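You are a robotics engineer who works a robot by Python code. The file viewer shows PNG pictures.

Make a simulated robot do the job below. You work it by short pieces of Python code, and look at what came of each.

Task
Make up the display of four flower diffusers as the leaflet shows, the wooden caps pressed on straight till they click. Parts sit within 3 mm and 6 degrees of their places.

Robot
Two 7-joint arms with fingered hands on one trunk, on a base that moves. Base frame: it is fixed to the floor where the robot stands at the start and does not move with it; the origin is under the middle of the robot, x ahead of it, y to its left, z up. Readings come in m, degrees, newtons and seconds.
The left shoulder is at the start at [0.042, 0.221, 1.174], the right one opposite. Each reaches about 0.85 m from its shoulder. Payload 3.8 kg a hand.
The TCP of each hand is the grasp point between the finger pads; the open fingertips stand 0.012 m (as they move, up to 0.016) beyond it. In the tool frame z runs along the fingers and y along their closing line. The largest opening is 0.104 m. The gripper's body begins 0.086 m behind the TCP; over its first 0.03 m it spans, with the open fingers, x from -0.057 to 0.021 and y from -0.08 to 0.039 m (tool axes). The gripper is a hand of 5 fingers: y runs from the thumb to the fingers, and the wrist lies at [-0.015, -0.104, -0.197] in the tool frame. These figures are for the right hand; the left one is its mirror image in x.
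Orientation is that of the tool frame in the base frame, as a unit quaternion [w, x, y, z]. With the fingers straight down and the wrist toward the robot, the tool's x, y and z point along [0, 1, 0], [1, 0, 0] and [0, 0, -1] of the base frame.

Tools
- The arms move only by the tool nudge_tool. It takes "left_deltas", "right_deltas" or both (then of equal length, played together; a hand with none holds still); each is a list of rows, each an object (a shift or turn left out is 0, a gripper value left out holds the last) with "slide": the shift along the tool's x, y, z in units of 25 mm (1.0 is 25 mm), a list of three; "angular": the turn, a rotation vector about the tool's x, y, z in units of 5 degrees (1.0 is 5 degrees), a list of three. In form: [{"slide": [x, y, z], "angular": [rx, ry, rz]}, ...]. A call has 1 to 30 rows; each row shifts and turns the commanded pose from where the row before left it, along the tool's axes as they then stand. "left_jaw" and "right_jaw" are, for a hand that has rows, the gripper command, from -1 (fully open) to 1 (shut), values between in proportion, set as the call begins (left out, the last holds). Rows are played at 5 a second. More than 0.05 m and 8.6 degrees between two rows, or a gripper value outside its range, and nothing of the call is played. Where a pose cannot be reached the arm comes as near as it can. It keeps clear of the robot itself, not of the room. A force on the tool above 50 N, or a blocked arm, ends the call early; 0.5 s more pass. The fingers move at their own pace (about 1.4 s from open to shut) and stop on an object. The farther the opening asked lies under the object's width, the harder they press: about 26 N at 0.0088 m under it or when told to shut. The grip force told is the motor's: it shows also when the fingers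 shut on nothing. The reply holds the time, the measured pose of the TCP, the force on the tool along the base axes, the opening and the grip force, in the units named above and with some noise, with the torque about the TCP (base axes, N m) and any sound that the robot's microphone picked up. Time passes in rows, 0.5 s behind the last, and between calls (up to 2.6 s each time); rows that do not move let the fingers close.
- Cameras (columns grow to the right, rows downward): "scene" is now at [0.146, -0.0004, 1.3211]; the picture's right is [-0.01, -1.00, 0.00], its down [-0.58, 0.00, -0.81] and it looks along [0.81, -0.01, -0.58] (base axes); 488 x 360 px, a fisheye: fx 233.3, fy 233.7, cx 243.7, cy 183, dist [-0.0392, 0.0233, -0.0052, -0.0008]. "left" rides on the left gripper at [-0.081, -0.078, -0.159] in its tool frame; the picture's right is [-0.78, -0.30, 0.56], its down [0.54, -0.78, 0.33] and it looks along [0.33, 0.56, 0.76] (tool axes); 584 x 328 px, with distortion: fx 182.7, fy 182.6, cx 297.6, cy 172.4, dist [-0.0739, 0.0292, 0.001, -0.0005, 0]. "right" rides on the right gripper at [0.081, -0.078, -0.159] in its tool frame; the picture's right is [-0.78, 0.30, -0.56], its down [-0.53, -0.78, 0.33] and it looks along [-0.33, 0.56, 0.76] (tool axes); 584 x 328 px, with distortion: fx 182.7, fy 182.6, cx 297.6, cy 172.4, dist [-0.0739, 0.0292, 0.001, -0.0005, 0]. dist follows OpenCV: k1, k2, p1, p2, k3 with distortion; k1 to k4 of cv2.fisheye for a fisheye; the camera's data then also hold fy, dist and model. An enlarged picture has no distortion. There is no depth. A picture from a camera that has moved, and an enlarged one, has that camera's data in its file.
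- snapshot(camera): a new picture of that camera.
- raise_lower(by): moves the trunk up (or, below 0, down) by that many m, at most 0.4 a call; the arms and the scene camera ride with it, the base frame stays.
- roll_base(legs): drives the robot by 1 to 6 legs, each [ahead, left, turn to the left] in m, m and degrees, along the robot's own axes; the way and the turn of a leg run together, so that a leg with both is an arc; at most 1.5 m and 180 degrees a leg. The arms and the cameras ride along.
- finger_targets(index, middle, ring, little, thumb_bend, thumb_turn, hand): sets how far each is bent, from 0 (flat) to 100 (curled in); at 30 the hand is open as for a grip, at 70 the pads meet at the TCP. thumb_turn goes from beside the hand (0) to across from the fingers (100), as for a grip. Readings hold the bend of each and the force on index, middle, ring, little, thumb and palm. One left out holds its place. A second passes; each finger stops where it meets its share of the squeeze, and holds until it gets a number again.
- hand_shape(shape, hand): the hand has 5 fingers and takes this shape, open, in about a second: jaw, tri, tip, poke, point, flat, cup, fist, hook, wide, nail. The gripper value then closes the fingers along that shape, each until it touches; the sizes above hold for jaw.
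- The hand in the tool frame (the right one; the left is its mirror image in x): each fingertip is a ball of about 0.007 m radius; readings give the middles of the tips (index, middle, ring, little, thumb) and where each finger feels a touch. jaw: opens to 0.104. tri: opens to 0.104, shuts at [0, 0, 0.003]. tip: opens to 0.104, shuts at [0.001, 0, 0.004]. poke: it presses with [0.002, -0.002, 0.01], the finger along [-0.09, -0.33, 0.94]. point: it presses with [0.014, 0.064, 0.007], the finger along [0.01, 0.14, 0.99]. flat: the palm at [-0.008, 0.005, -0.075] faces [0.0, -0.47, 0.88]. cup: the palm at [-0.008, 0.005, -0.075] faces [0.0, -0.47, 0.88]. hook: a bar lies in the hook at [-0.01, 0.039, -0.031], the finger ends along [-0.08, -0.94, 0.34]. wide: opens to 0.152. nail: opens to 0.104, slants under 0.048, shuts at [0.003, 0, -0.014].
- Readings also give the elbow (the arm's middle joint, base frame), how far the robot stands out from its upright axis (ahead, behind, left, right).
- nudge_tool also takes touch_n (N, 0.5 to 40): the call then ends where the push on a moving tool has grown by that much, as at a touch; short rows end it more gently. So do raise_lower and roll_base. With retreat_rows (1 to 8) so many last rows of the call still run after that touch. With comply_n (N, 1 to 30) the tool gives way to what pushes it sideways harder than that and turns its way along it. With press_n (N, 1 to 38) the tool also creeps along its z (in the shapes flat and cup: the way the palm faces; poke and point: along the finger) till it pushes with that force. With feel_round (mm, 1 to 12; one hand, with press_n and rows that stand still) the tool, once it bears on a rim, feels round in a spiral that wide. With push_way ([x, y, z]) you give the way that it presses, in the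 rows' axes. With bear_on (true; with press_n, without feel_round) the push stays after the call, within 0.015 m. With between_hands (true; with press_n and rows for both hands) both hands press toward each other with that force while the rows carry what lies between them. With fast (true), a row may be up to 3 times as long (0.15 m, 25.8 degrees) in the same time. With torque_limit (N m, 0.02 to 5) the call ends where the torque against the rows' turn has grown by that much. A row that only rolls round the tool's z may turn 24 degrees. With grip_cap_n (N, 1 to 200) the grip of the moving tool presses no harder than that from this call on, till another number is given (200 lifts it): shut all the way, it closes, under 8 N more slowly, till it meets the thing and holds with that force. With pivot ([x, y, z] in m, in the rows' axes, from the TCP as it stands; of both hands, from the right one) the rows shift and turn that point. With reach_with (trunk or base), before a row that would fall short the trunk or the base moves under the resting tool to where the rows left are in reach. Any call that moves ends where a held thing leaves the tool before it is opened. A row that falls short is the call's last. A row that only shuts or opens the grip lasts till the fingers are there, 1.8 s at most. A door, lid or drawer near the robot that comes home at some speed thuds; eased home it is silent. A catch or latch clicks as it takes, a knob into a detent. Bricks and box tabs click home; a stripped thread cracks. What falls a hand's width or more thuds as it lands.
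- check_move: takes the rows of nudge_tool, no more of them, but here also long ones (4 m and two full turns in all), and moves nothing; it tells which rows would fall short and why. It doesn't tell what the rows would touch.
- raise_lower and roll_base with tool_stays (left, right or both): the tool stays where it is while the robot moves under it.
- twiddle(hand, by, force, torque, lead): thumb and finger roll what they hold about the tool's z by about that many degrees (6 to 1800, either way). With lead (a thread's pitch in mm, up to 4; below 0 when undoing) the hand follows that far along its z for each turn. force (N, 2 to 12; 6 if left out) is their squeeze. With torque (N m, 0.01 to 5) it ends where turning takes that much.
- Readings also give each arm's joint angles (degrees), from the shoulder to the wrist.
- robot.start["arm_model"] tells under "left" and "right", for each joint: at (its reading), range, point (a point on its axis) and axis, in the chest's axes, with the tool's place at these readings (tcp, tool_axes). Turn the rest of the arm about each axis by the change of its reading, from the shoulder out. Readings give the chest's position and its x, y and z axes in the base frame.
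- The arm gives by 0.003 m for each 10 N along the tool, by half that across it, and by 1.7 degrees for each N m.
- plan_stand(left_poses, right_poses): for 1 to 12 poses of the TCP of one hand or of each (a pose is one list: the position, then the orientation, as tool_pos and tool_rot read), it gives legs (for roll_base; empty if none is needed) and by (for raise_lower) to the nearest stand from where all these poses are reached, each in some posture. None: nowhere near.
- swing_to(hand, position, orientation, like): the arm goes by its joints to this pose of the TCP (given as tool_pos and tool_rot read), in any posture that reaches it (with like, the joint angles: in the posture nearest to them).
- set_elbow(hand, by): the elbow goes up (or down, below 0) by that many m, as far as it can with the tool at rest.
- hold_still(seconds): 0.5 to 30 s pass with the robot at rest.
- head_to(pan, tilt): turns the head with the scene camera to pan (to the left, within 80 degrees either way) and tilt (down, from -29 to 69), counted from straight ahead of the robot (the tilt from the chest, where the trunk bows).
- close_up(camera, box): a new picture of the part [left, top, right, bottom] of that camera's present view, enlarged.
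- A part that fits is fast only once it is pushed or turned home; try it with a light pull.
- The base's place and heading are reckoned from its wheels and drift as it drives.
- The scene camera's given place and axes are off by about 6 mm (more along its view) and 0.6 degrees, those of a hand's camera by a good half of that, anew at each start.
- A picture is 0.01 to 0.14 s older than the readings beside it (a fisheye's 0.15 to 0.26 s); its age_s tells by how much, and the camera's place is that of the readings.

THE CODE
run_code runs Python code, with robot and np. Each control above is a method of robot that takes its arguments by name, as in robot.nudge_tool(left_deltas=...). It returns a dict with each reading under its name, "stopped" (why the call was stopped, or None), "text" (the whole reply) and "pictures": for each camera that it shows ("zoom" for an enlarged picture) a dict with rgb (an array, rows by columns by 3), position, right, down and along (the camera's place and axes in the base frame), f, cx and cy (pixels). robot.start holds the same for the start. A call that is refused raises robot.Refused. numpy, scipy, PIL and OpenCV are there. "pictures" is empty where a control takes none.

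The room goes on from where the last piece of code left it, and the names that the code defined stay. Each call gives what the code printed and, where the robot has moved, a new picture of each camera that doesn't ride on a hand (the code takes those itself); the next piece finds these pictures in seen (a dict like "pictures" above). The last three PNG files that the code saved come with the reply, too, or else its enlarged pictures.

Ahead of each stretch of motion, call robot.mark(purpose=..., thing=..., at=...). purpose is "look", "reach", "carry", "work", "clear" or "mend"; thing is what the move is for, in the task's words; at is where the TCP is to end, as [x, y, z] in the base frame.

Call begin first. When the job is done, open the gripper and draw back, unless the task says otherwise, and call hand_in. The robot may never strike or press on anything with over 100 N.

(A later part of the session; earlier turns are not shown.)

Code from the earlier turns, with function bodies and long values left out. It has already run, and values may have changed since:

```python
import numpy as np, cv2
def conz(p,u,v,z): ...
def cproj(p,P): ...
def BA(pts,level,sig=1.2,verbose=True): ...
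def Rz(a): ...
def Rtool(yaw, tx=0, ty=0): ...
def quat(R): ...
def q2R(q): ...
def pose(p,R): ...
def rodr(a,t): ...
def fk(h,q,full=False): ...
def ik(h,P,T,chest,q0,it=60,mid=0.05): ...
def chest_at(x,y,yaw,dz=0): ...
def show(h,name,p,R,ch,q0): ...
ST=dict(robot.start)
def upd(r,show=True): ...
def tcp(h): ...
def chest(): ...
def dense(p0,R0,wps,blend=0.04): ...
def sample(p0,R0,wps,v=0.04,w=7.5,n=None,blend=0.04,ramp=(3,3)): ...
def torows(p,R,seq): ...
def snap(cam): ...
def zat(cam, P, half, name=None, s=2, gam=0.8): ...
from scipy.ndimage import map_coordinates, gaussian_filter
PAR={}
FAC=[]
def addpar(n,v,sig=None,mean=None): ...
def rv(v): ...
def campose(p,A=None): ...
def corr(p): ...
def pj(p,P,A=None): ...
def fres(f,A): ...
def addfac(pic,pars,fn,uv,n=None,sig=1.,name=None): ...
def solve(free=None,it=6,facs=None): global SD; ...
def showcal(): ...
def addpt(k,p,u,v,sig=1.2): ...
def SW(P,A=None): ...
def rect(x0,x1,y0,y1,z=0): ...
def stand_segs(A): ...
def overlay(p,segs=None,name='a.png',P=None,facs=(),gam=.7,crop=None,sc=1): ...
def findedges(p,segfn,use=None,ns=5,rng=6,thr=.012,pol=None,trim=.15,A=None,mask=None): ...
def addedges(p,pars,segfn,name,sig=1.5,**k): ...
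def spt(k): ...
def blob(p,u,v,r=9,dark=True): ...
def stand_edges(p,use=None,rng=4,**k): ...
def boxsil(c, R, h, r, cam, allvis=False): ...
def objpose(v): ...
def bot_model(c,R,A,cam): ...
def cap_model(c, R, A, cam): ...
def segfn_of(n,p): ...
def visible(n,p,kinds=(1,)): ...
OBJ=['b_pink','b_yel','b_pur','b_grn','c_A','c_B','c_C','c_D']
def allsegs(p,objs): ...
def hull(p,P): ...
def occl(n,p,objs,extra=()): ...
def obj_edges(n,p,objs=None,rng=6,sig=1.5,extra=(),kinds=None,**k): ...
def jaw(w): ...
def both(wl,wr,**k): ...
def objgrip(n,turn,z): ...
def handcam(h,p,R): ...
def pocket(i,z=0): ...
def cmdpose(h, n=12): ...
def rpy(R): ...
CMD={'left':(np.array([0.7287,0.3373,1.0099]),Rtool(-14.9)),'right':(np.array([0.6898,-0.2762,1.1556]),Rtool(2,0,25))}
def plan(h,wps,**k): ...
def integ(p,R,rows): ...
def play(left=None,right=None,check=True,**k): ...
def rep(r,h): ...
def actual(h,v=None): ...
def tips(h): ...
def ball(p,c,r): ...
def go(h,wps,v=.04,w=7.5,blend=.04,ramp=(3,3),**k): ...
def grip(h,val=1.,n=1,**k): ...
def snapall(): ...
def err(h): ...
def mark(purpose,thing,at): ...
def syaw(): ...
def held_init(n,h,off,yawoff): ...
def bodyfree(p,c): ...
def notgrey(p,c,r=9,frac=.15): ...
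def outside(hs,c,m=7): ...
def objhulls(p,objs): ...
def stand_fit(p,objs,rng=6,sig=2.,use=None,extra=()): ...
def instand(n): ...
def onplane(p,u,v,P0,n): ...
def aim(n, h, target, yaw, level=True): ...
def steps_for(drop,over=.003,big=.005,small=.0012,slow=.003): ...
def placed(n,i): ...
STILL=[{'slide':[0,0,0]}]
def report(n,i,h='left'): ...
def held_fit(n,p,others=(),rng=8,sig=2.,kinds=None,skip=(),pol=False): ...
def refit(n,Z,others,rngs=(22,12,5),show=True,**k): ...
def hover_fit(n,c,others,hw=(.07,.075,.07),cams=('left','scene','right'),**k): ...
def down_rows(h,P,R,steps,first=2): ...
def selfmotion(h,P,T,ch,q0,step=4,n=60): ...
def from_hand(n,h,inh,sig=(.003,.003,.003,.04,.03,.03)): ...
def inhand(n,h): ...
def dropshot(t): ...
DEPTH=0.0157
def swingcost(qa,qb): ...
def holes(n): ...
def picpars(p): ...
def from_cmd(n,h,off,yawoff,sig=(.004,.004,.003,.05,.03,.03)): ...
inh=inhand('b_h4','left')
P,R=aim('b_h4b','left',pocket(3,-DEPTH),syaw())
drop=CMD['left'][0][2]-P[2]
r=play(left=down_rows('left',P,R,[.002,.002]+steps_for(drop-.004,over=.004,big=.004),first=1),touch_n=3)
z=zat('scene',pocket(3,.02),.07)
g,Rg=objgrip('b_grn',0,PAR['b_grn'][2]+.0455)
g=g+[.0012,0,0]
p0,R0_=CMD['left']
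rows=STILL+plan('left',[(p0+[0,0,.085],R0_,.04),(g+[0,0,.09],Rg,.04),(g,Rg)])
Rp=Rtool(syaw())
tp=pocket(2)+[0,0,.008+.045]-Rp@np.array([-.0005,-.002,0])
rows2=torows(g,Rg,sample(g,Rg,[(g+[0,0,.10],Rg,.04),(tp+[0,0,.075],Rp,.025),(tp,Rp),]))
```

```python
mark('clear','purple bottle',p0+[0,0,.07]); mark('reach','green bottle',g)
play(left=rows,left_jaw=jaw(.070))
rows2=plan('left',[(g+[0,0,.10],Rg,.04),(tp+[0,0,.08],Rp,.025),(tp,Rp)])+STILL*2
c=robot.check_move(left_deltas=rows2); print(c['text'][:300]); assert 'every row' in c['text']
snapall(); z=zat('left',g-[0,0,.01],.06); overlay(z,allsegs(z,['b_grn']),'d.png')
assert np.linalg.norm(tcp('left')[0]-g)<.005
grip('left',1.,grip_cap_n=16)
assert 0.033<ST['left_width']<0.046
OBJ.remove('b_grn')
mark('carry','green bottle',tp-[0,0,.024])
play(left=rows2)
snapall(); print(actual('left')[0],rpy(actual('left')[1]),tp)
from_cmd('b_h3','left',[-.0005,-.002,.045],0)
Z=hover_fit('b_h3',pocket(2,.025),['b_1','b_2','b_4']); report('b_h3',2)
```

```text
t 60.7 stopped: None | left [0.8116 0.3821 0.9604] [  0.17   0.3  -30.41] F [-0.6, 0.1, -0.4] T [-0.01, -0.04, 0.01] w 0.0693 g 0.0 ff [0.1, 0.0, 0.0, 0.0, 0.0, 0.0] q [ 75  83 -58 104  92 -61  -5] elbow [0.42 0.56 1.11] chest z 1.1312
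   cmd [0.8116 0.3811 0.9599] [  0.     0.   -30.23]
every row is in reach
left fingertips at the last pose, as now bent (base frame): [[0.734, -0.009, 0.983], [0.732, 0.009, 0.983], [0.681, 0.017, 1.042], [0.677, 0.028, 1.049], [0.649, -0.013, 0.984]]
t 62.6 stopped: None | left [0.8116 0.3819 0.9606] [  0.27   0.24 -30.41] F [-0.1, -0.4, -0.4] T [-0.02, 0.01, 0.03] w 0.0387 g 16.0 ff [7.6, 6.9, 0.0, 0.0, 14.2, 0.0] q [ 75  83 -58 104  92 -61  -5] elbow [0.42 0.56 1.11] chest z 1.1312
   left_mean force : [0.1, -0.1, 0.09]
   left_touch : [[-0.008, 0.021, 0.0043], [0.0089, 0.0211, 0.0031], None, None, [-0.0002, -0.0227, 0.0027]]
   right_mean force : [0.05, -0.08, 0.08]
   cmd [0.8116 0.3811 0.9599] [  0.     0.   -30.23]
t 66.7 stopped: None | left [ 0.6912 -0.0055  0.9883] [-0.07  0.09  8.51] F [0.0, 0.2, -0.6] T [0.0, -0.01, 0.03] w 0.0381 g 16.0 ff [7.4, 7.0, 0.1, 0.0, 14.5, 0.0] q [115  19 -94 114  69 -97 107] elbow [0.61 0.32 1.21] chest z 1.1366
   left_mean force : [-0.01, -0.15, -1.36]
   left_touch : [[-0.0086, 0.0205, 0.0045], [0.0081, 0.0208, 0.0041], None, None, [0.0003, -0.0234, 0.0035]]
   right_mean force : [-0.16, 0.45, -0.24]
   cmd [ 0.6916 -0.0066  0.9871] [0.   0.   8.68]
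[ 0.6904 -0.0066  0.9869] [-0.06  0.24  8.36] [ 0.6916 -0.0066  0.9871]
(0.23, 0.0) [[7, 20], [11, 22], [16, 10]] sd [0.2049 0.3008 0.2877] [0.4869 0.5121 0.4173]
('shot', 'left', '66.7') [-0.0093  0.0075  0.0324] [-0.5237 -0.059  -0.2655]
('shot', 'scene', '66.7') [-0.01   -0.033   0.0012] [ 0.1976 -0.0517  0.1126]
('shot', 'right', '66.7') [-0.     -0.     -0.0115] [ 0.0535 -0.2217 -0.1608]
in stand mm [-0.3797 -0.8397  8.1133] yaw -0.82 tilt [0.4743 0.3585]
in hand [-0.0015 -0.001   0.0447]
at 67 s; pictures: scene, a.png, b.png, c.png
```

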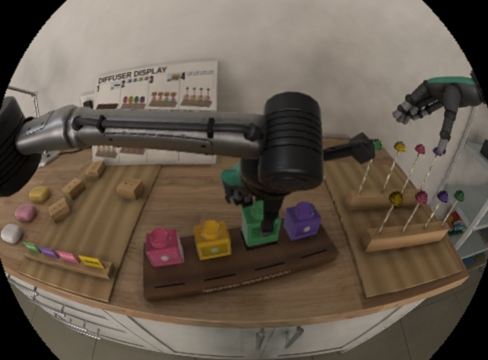

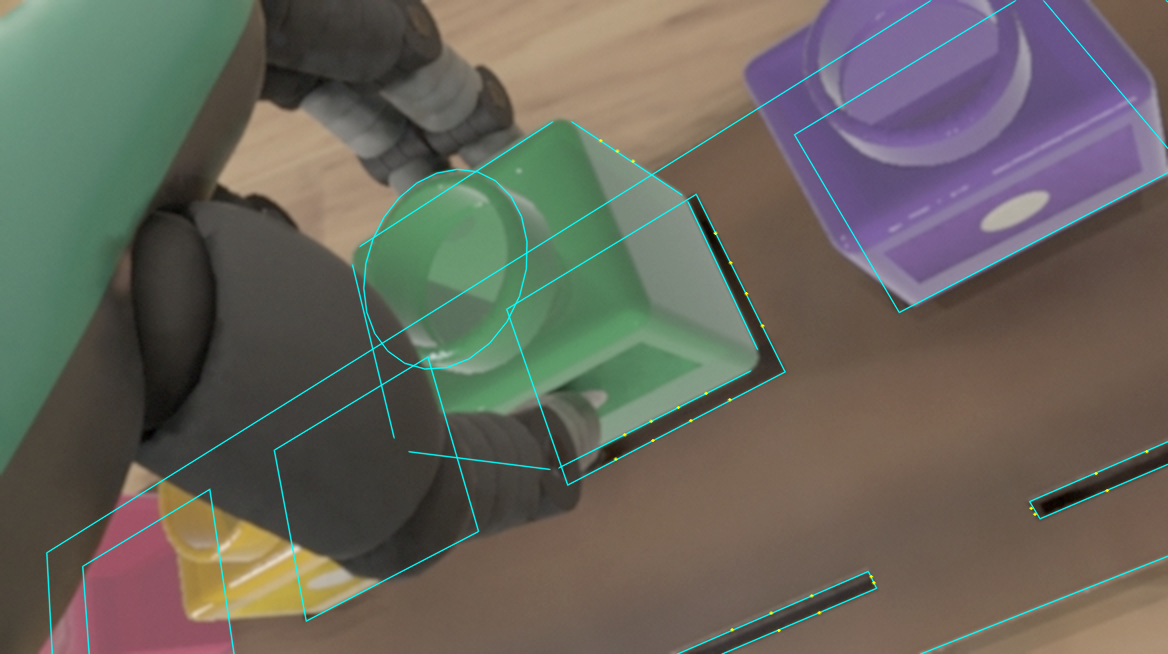

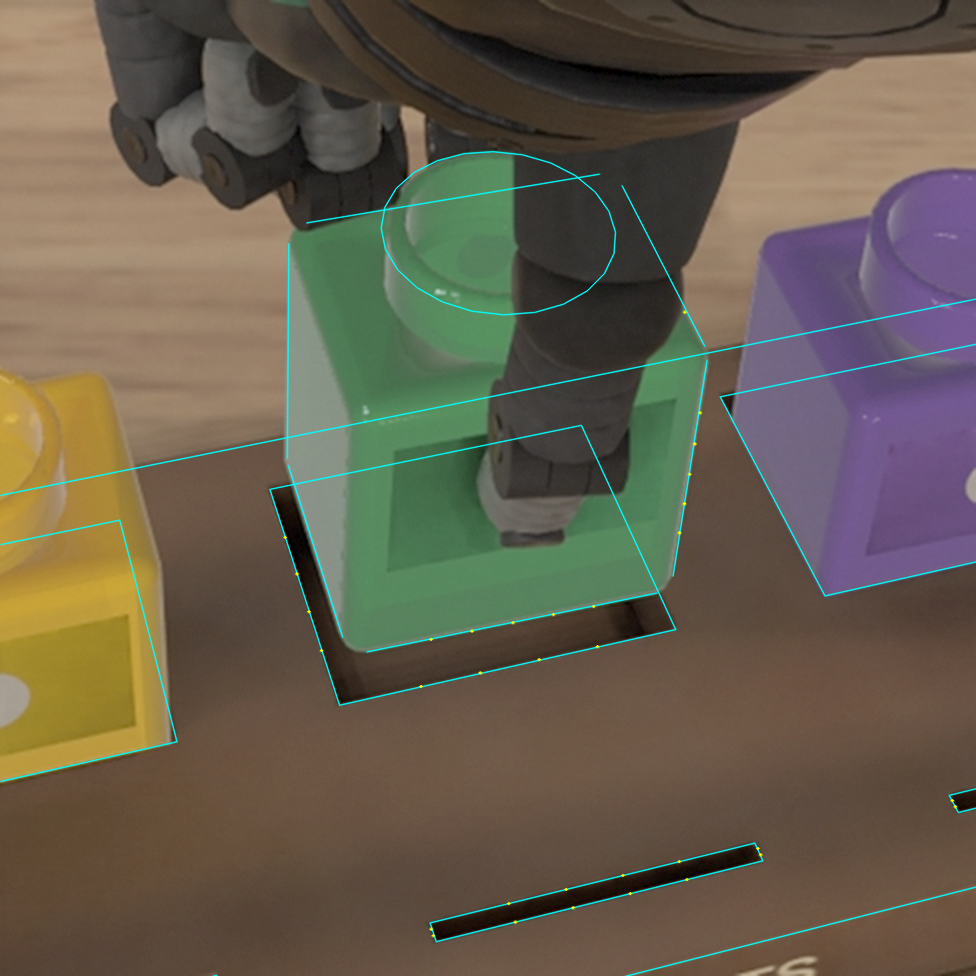

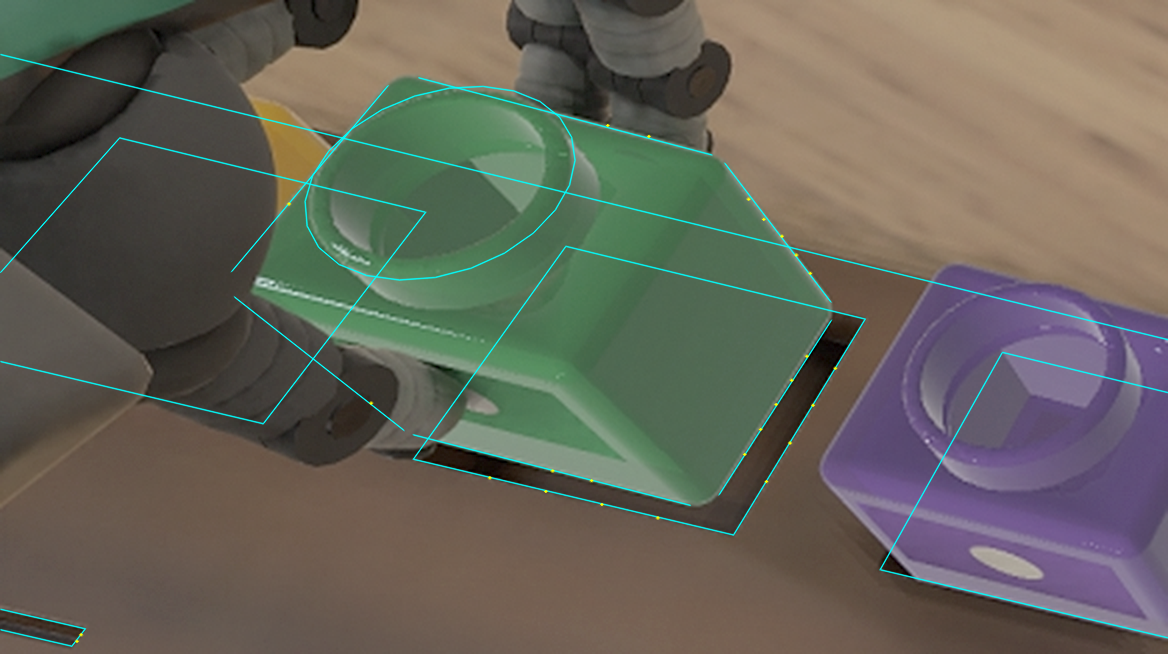

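```python
P,R=aim('b_h3','left',pocket(2,-DEPTH),syaw()); drop=CMD['left'][0][2]-P[2]; print(P,rpy(R),drop)
mark('carry','green bottle',P)
r=play(left=down_rows('left',P,R,[.002,.003]+steps_for(drop-.005,over=.004,big=.004),first=1),touch_n=3)
snapall(); print(actual('left')[0],P)
placed('b_3',2); z=zat('scene',pocket(2,.02),.07); overlay(z,allsegs(z,['b_3'])+list(stand_segs(PAR)),'a.png');
print(solve(it=3)); print(PAR['stand'],PAR['sdim'],PAR['cdim'],PAR['bdim'])
for k in 'ABCD': print(k,PAR['c_'+k][:3],np.degrees(PAR['c_'+k][3]))
print([PAR['pt_leaf_'+k] for k in 'bcfg'])
g,Rg=objgrip('c_B',-90,PAR['c_B'][2]-.009); g=g+[.001,0,0]
p0,R0_=CMD['left']
rows=STILL+plan('left',[(p0+[0,0,.075],R0_,.035),(g+[-.01,-.01,.09],Rg,.05),(g+[0,0,.03],Rg)])+STILL
print(len(rows),robot.check_move(left_deltas=rows)['text'][:200])
```

```text
[ 0.6915 -0.0054  0.9632] [-0.47 -0.36  9.5 ] 0.023811951284187005
t 69.3 stopped: stopped in row 10 (left hand): the force on the tool changed by as much as was asked; the commanded pose now lies on the row's line, as far along as the tool got | left [ 0.6921 -0.0067  0.9645] [-0.59 -0.2   9.33] F [0.2, -0.7, -0.9] T [0.0, 0.05, 0.01] w 0.0379 g 15.7 ff [7.5, 6.9, 0.0, 0.1, 14.9, 0.1] q [113  19 -96 114  66 -96 110] elbow [0.62 0.32 1.19] chest z 1.1365
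   left_touch : [[-0.0088, 0.0211, 0.0036], [0.0076, 0.0211, 0.0044], None, None, [-0.0002, -0.0238, 0.0028]]
   stopped in row 10 (left hand) : the force on the tool changed by as much as was asked; the commanded pose now lies on the row's line, as far along as the tool got
   cmd [ 0.6915 -0.0053  0.9647] [-0.46 -0.34  9.52]
[ 0.691  -0.0048  0.9627] [ 0.6915 -0.0054  0.9632]
(0.25, 0.001)
[0.6834 0.0343 0.9341 0.1517] [ 0.0841  0.0575  0.0455 -0.0641  0.0518  0.0031  0.0333 -0.0778  0.1716] [0.022  0.028  0.0299 0.0105] [0.0216 0.0278 0.0573 0.0033 0.0176 0.0695]
A [0.8656 0.2849 0.944 ] -17.21915932120248
B [0.9671 0.4385 0.9439] 88.44592001941038
C [0.8827 0.4836 0.9439] 63.39700447754816
D [0.794  0.4884 0.944 ] 44.08223353298606
[array([0.9943, 0.1741, 0.9189]), array([0.9886, 0.0753, 0.9158]), array([1.063 , 0.4522, 0.9914]), array([1.0533, 0.392 , 0.9853])]
20 every row is in reach
left fingertips at the last pose, as now bent (base frame): [[0.993, 0.429, 0.96], [0.995, 0.446, 0.96], [0.964, 0.463, 1.029], [0.963, 0.476, 1.034], [0.94, 0.439, 0.961]]
at 69 s; pictures: scene, a.png
```

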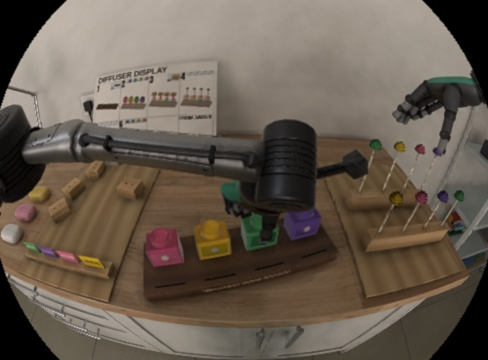

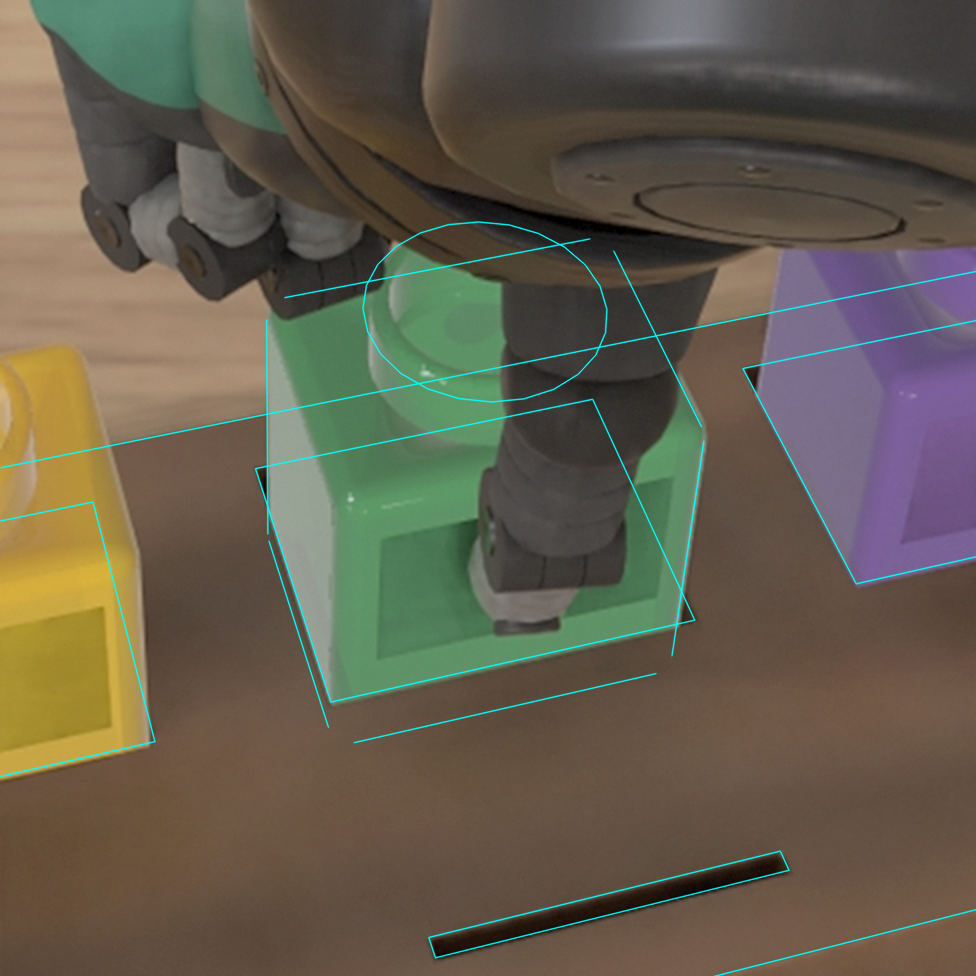

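```python
mark('clear','green bottle',p0+[0,0,.07]); mark('reach','wooden cap',g)
play(left=rows,left_jaw=jaw(.070))
snapall(); print(actual('left')[0],CMD['left'][0])
z=zat('left',PAR['c_B'][:3],.09); overlay(z,allsegs(z,['c_B','c_C']),'a.png',P=holes('c_B'))
z2=zat('right',PAR['c_B'][:3]+[0,0,.02],.1); T=tips('left'); overlay(z2,allsegs(z2,['c_B','c_C'])+sum([ball(z2,T[i],.007) for i in(0,1,4)],[]),'b.png')
BOT=['b_1','b_2','b_3','b_4']
S6=zat('scene',SW([0,0,.03]),.19); overlay(S6,allsegs(S6,BOT)+list(stand_segs(PAR)),'c.png');
```

```text
t 74.5 stopped: None | left [0.9675 0.4391 0.9651] [-0.24 -0.08 -1.46] F [0.0, 0.3, 0.4] T [-0.02, -0.01, 0.0] w 0.0691 g 0.1 ff [0.1, 0.0, 0.0, 0.0, 0.0, 0.1] q [103  57 -91  62  84 -57  12] elbow [0.54 0.49 1.14] chest z 1.1387
   cmd [0.9681 0.4385 0.9649] [ 0.    0.   -1.55]
[0.9667 0.4387 0.9631] [0.9681 0.4385 0.9649]
at 75 s; pictures: scene, a.png, b.png, c.png
```

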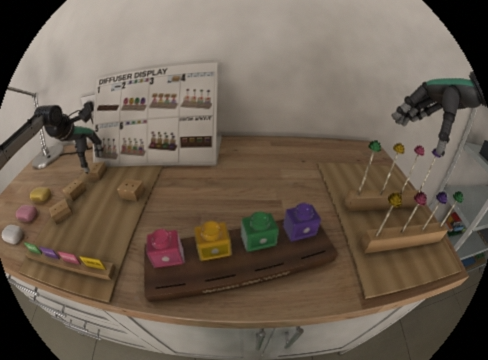

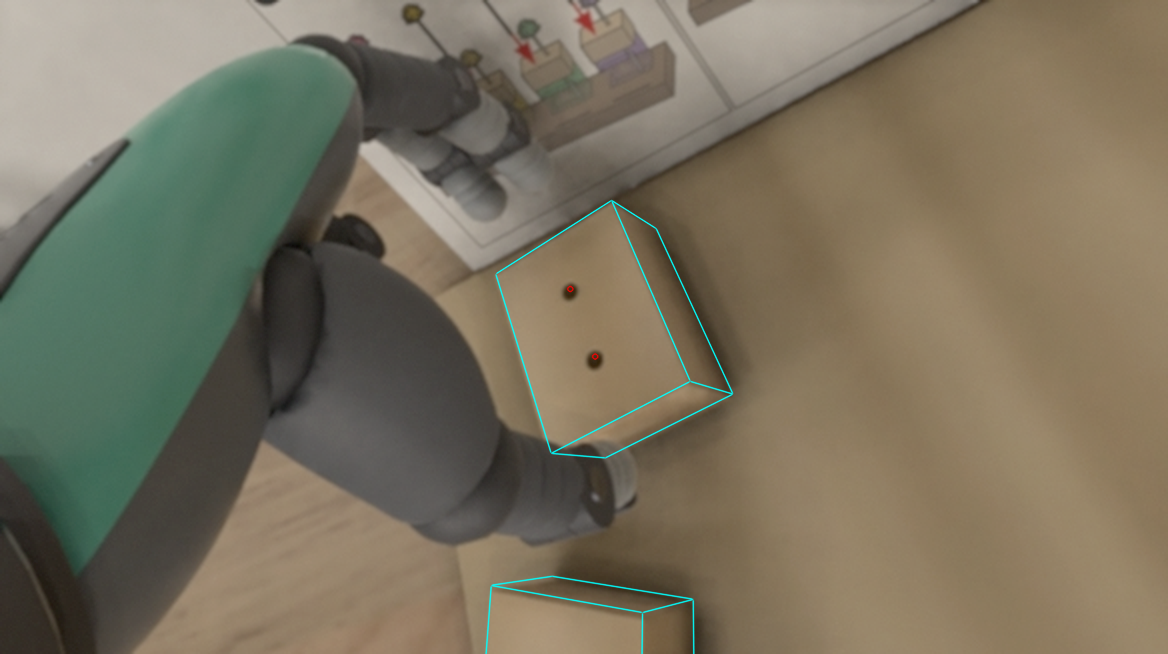

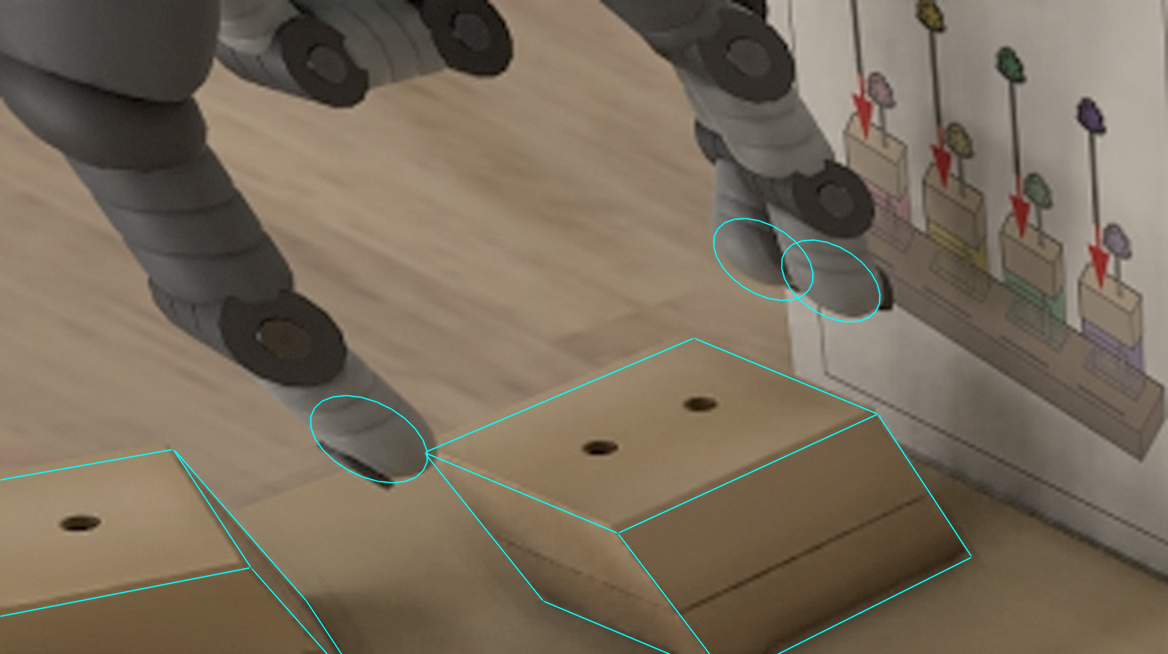

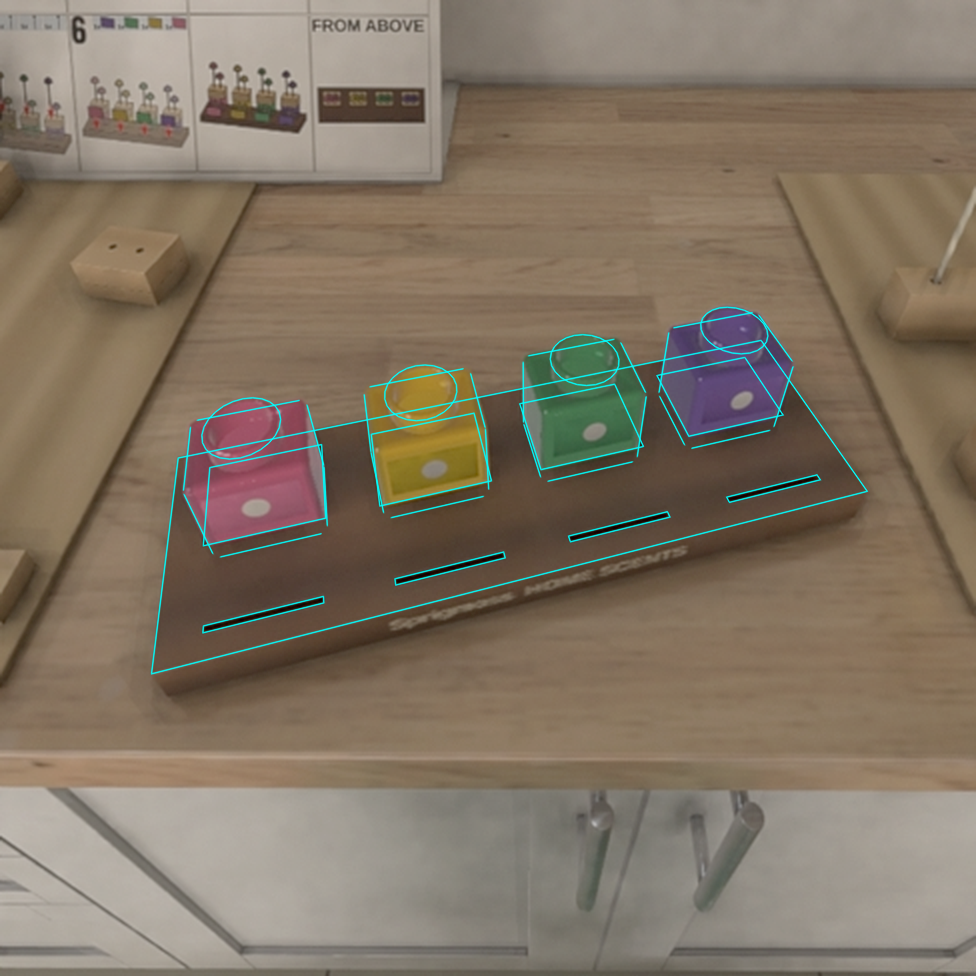

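```python
def placed_fit(n,p,others,rng=6,sig=2.,extra=(),topvis=True):
    cam=campose(p)[0]; base=segfn_of(n,p)
    def sf(A):
        S=base(A).copy(); S[8:12,0]=S[8:12,0]+(S[8:12,1]-S[8:12,0])*.3; return S
    hs=objhulls(p,[o for o in others if o!=n and np.linalg.norm(PAR[o][:2]-cam[:2])<np.linalg.norm(PAR[n][:2]-cam[:2])-.02])+list(extra)
    S=base(PAR); hs.append(hull(p,np.concatenate([S[12:],S[12:]-[0,0,.013]])))
    use=[i for i in visible(n,p) if i not in(0,2,4,6) and (topvis or i>=8)]
    return addedges(p,[n,'bdim'],sf,n,use=use,rng=rng,ns=5,sig=sig,mask=lambda c:outside(hs,c) and bodyfree(p,c))
ZB=[zat(cm,SW([0,y,.03]),w) for cm,w in(('scene',.095),('right',.095)) for y in(.084,-.084)]
shots=list({picpars(p)[1] for p in ZB})
for rng in(8,4):
    F=[[placed_fit(n,p,BOT,rng=rng) for n in BOT]+[stand_fit(p,BOT,rng=4)] for p in ZB]
    print(solve(free=BOT+shots,it=4))
for i,n in enumerate(BOT): report(n,i,None); print(SD[n][:3]*1000)
for p,f,nm in zip((ZB[0],ZB[1],ZB[3]),(F[0],F[1],F[3]),('a.png','b.png','c.png')): overlay(p,allsegs(p,BOT),nm,facs=f)
```

```text
(0.24, 0.005)
(0.24, 0.0)
in stand mm [ -0.5097   0.0791 -15.8182] yaw 1.03 tilt [-0.  0.]
[0.1801 0.2458 0.3877]
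in stand mm [ -0.7449  -0.6318 -15.9451] yaw 0.59 tilt [ 0. -0.]
[0.1614 0.1769 0.4178]
in stand mm [  0.6544  -0.501  -15.7935] yaw 0.76 tilt [ 0. -0.]
[0.1839 0.1585 0.2993]
in stand mm [  0.1723  -0.185  -15.4686] yaw -0.84 tilt [ 0. -0.]
[0.2316 0.1899 0.3401]
at 75 s; pictures: a.png, b.png, c.png
```

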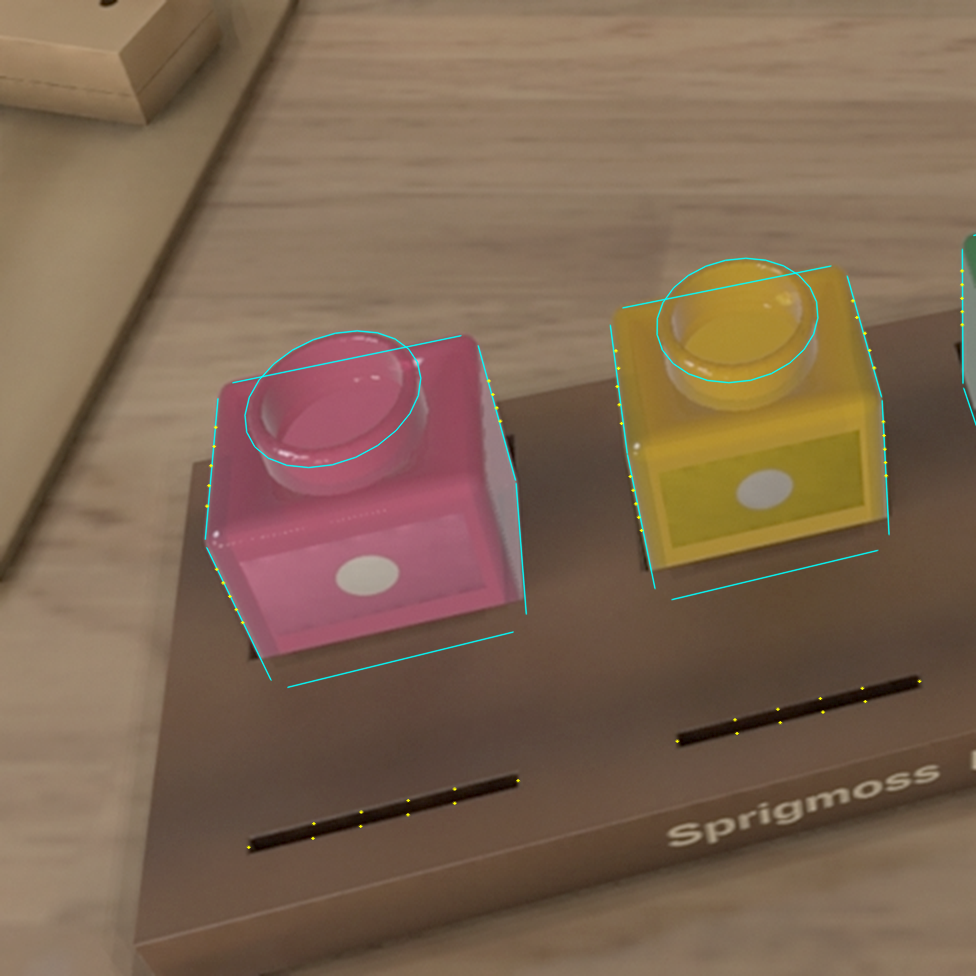

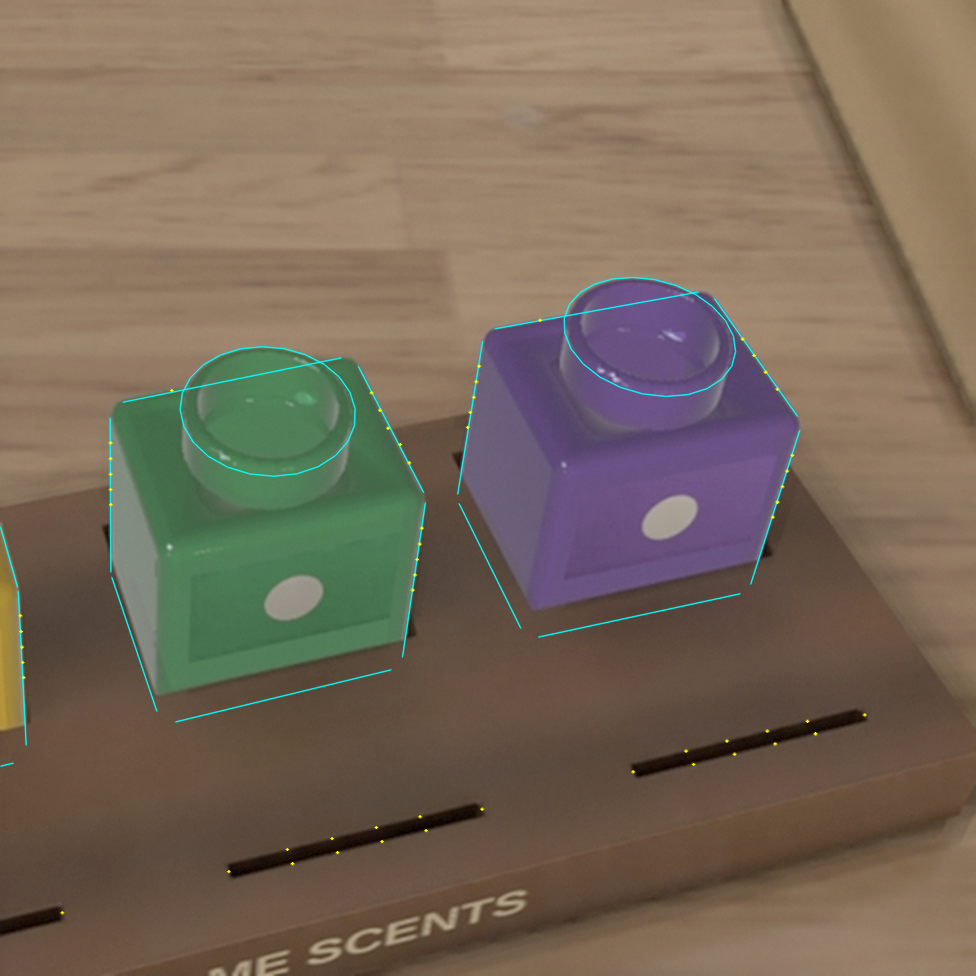

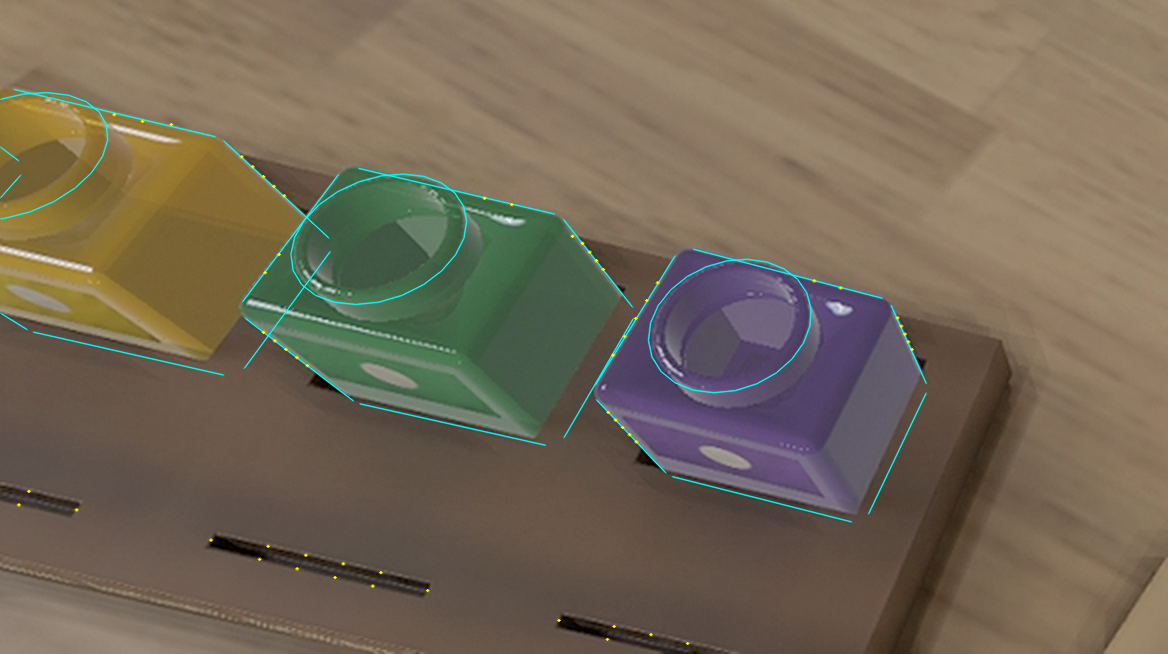

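```python
def neck(i): return PAR[BOT[i]][:3]+[0,0,PAR['bdim'][5]]
def byaw(i): return np.degrees(PAR[BOT[i]][3])
mark('reach','wooden cap',g)
go('left',[(g+[0,0,.001],Rg)],v=.015,ramp=(1,2))
grip('left',1.,grip_cap_n=200)
assert 0.044<ST['left_width']<0.057
OBJ.remove('c_B')
Rp=Rtool(syaw()-90); tp=neck(3)+[0,0,.005+.030-.009]
p0,R0_=CMD['left']
mark('carry','wooden cap',tp-[0,0,.017])
play(left=plan('left',[(p0+[-.01,0,.10],R0_,.06),(tp+[0,0,.05],Rp,.035),(tp,Rp)])+STILL*2)
snapall(); print(actual('left')[0],rpy(actual('left')[1]),tp)
from_cmd('c_h4','left',[-.0005,.001,-.009],90)
c=neck(3)+[0,0,.005]
Z=[zat(cm,c,w) for cm,w in(('left',.075),('scene',.08),('right',.07))]
for p,nm in zip(Z,('a.png','b.png','c.png')): overlay(p,allsegs(p,['c_h4','b_4'])+list(stand_segs(PAR)),nm,P=holes('c_h4'))
```

```text
t 75.6 stopped: None | left [0.9681 0.438  0.9366] [-0.16 -0.   -1.46] F [-0.6, -0.4, -0.1] T [0.0, 0.0, -0.01] w 0.0691 g 0.0 ff [0.1, 0.0, 0.1, 0.1, 0.0, 0.0] q [100  57 -91  62  83 -54  12] elbow [0.53 0.49 1.13] chest z 1.1387
   cmd [0.9681 0.4385 0.9359] [ 0.    0.   -1.55]
t 77.1 stopped: None | left [0.9679 0.4383 0.9361] [-0.16 -0.   -1.46] F [-0.1, 0.0, -0.8] T [-0.01, 0.0, 0.01] w 0.0461 g 26.1 ff [12.7, 13.0, 0.1, 0.0, 25.4, 0.0] q [100  57 -91  62  83 -54  12] elbow [0.53 0.49 1.13] chest z 1.1387
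   left_mean force : [-0.11, -0.18, 0.04]
   left_touch : [[-0.0089, 0.0285, 0.0035], [0.008, 0.0277, 0.004], None, None, [0.0, -0.0279, 0.0031]]
   right_mean force : [0.19, -0.04, 0.02]
   cmd [0.9681 0.4385 0.9359] [ 0.    0.   -1.55]
t 81.6 stopped: None | left [ 0.7045 -0.0911  1.0144] [ -0.12  -0.11 -81.17] F [-0.1, -0.2, -1.1] T [-0.01, -0.02, -0.01] w 0.0446 g 26.4 ff [12.7, 12.7, 0.1, 0.0, 25.3, 0.1] q [106  21 -85  94  98 -60  -1] elbow [0.62 0.33 1.17] chest z 1.1369
   left_mean force : [-0.11, 0.09, -0.69]
   left_touch : [[-0.0082, 0.028, 0.0036], [0.0091, 0.0276, 0.004], None, None, [-0.0004, -0.0279, 0.003]]
   right_mean force : [-0.14, -0.04, 0.03]
   cmd [ 0.7027 -0.0906  1.0142] [  0.     0.   -81.31]
[ 0.7045 -0.0897  1.0124] [ -0.11   0.03 -81.17] [ 0.7027 -0.0906  1.0142]
at 82 s; pictures: scene, a.png, b.png, c.png
```

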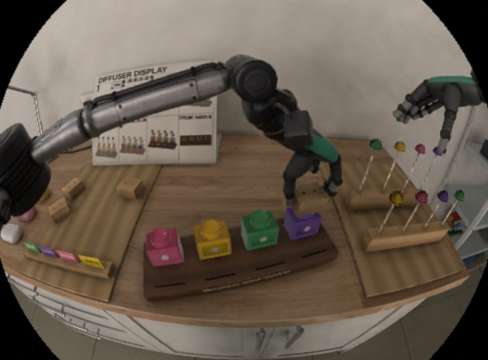

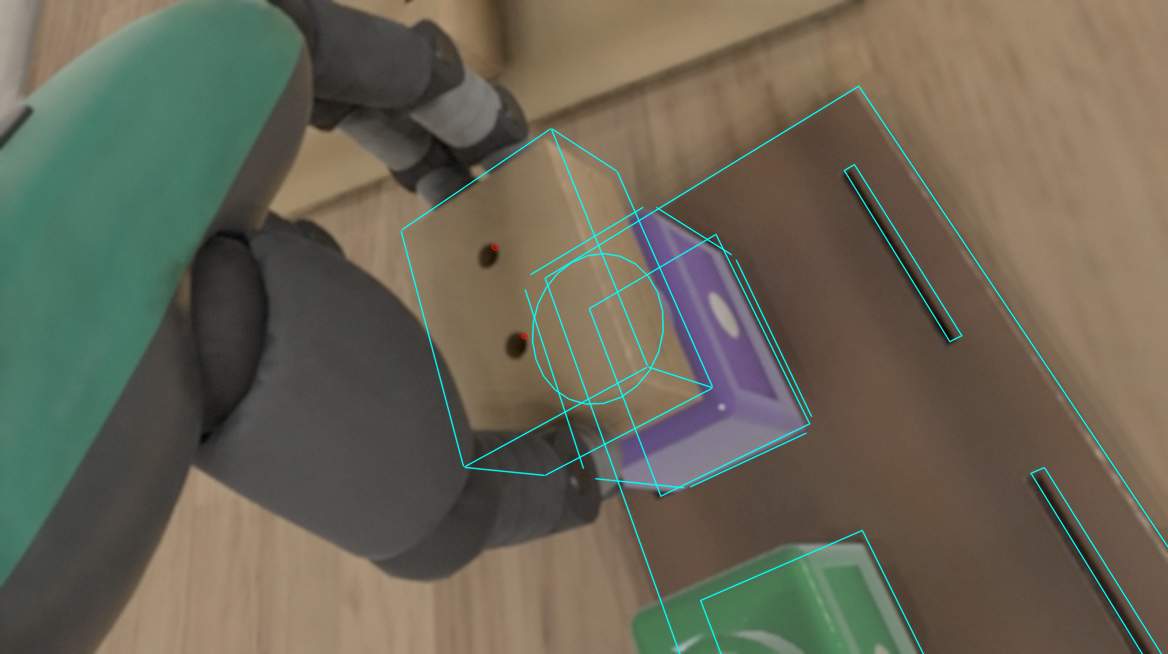

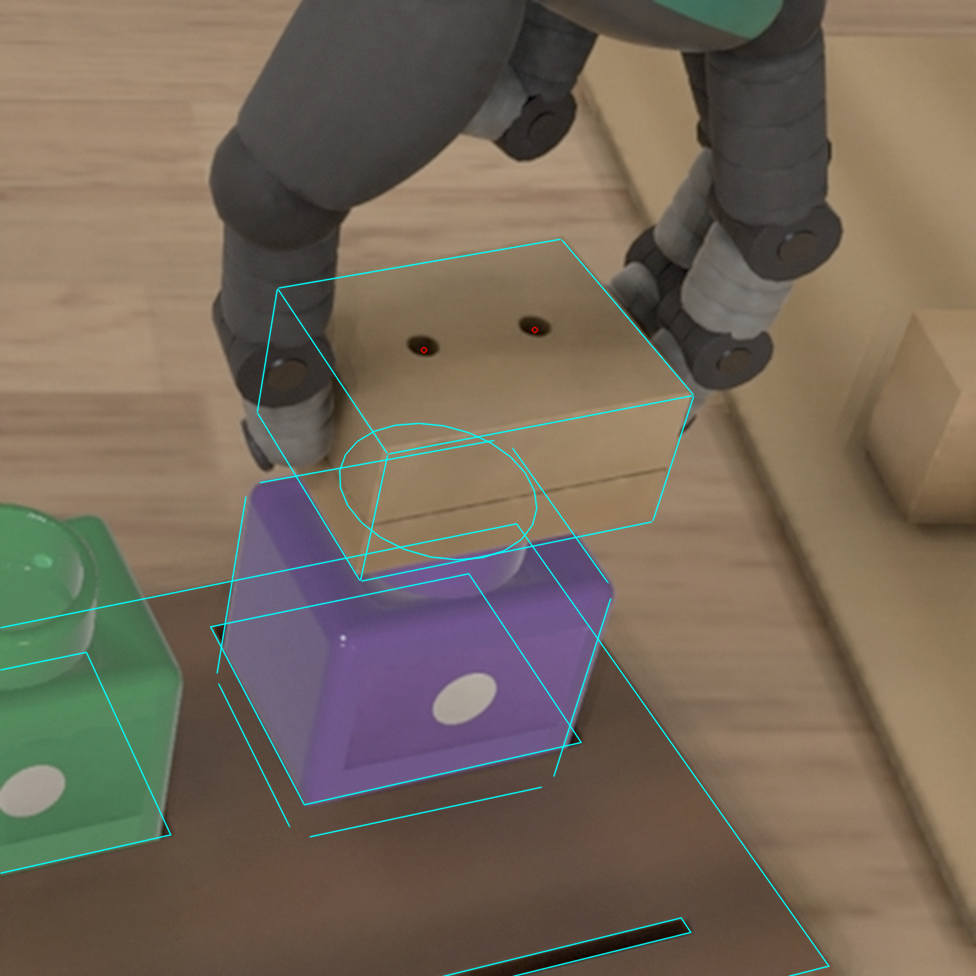

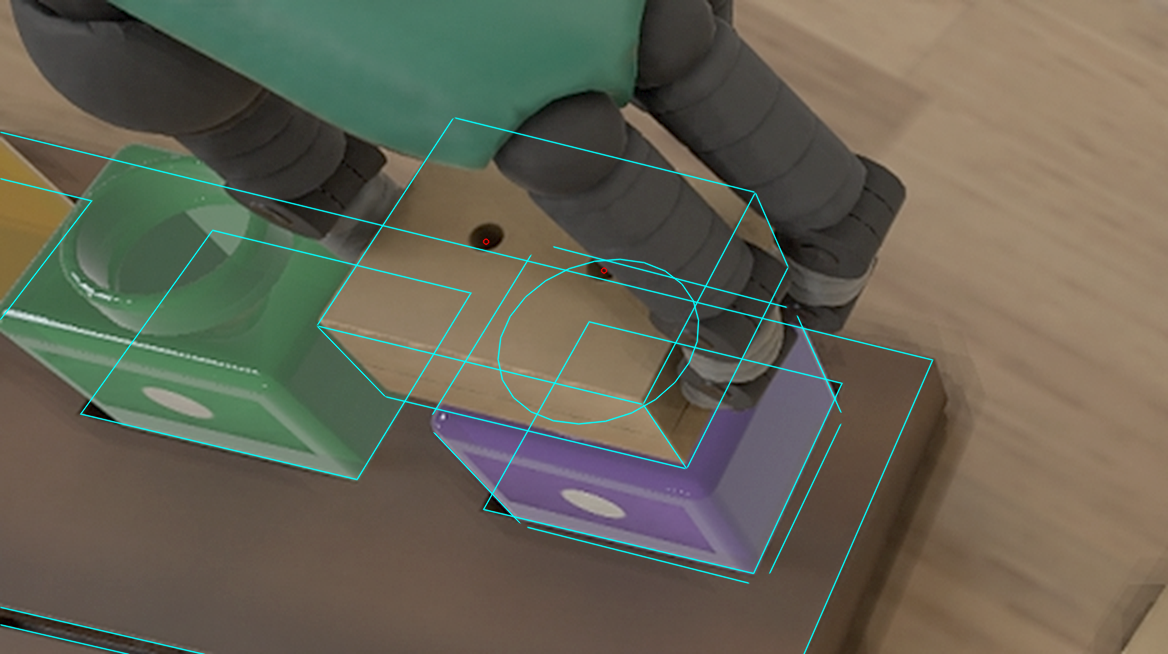

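```python
HR=.00255
def circle(c,R,r,n=24):
    t=np.linspace(0,2*np.pi,n+1); return c+r*(np.outer(np.cos(t),R[:,0])+np.outer(np.sin(t),R[:,1]))
def find_hole(p,c,R,search=18):
    from scipy import ndimage as ni
    uv=pj(p,c)[0]; C=pj(p,circle(c,R,HR)); area=cv2.contourArea(C.astype(np.float32)); r=int(np.abs(C-uv).max()+search); H,W=p['rgb'].shape[:2]
    x0,y0=int(uv[0])-r,int(uv[1])-r
    if x0<0 or y0<0 or x0+2*r>=W or y0+2*r>=H: return None
    w=gaussian_filter(p['rgb'][y0:y0+2*r+1,x0:x0+2*r+1,0].astype(float),.8); bg=np.percentile(w,65)
    lab,n=ni.label(w<bg*.68); best=None
    for i in range(1,n+1):
        m=lab==i
        if m[0].any() or m[-1].any() or m[:,0].any() or m[:,-1].any(): continue
        m=ni.binary_fill_holes(m); a=m.sum()/area; cy,cx=ni.center_of_mass(m); d=np.hypot(cx+x0-uv[0],cy+y0-uv[1])
        if .65<a<1.4 and d<search and (best is None or d<best[2]): best=(cx+x0,cy+y0,d,a)
    return best
def holes_A(n,A):
    c,R=objpose(A[n]); s=A['cdim'][3]; return np.array([c+s*R[:,1],c-s*R[:,1]])
def hole_fit(n,p,search=18,sig=1.,which=(0,1)):
    FAC[:]=[f for f in FAC if not(f.get('pic') is p and f['name']==n+'holes')]
    R=objpose(PAR[n])[1]; o=[(j,find_hole(p,holes(n)[j],R,search)) for j in which]; o=[(j,b) for j,b in o if b]
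    if not o: return None
    J=[j for j,b in o]; f=addfac(p,[n,'cdim'],lambda A:holes_A(n,A)[J],[b[:2] for j,b in o],sig=sig,name=n+'holes'); f['area']=[round(b[3],2) for j,b in o]; return f
CAPS=[]
def cap_hover(n,i,Z,rngs=(14,5),show=True,freeb=False):
    shots=[picpars(p)[1] for p in Z]
    for rng in rngs:
        F=[]
        for p in Z:
            near=[o for o in CAPS if np.linalg.norm(PAR[o][:2]-campose(p)[0][:2])<np.linalg.norm(PAR[n][:2]-campose(p)[0][:2])-.02]
            F.append([hole_fit(n,p,search=rng+8),held_fit(n,p,near,rng=rng,sig=2.5,kinds=(1,)),stand_fit(p,[n]+BOT+CAPS,rng=min(rng,10)),placed_fit(BOT[i],p,BOT,rng=min(rng,8),extra=objhulls(p,[n]+CAPS))])
        q=solve(free=[n]+shots+([BOT[i]] if freeb else []),it=5)
    print(q,[[0 if f is None else len(f['uv']) for f in ff] for ff in F],'sd',SD[n][:3]*1000,np.degrees(SD[n][3:]))
    for s in shots: print(s,np.degrees(PAR[s][:3]),PAR[s][3:]*1000)
    c,R=objpose(PAR[n]); bot=c-R[:,2]*PAR['cdim'][2]; Rs=rv(np.array([0,0,PAR['stand'][3]]))
    print('cap bottom - shoulder mm',Rs.T@(bot-PAR[BOT[i]][:3]-[0,0,PAR['bdim'][2]])*1000,'yaw',round((np.degrees(PAR[n][3])-byaw(i)+90)%180-90,2),'tilt',np.degrees(Rs.T@np.r_[PAR[n][4:],0])[:2])
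    if show:
        for p,f,nm in zip(Z,F,('a.png','b.png','c.png')): overlay(p,allsegs(p,[n]),nm,facs=f,P=holes(n))
cap_hover('c_h4',3,Z)
```

```text
(0.27, 0.0) [[2, 18, 17, 9], [2, 19, 7, 11], [1, 20, 5, 10]] sd [0.1599 0.1422 0.2544] [0.3555 0.37   0.3897]
('shot', 'left', '81.6') [-0.008  0.02  -0.003] [-1.3378 -0.6367  0.3885]
('shot', 'scene', '81.6') [0.0155 0.001  0.0395] [ 0.0891  0.273  -0.0503]
('shot', 'right', '81.6') [0.0184 0.001  0.0032] [0.0893 0.3141 0.044 ]
cap bottom - shoulder mm [ 0.4744 -0.5718 17.6856] yaw 0.19 tilt [-0.1555 -0.4869]
at 82 s; pictures: a.png, b.png, c.png
```

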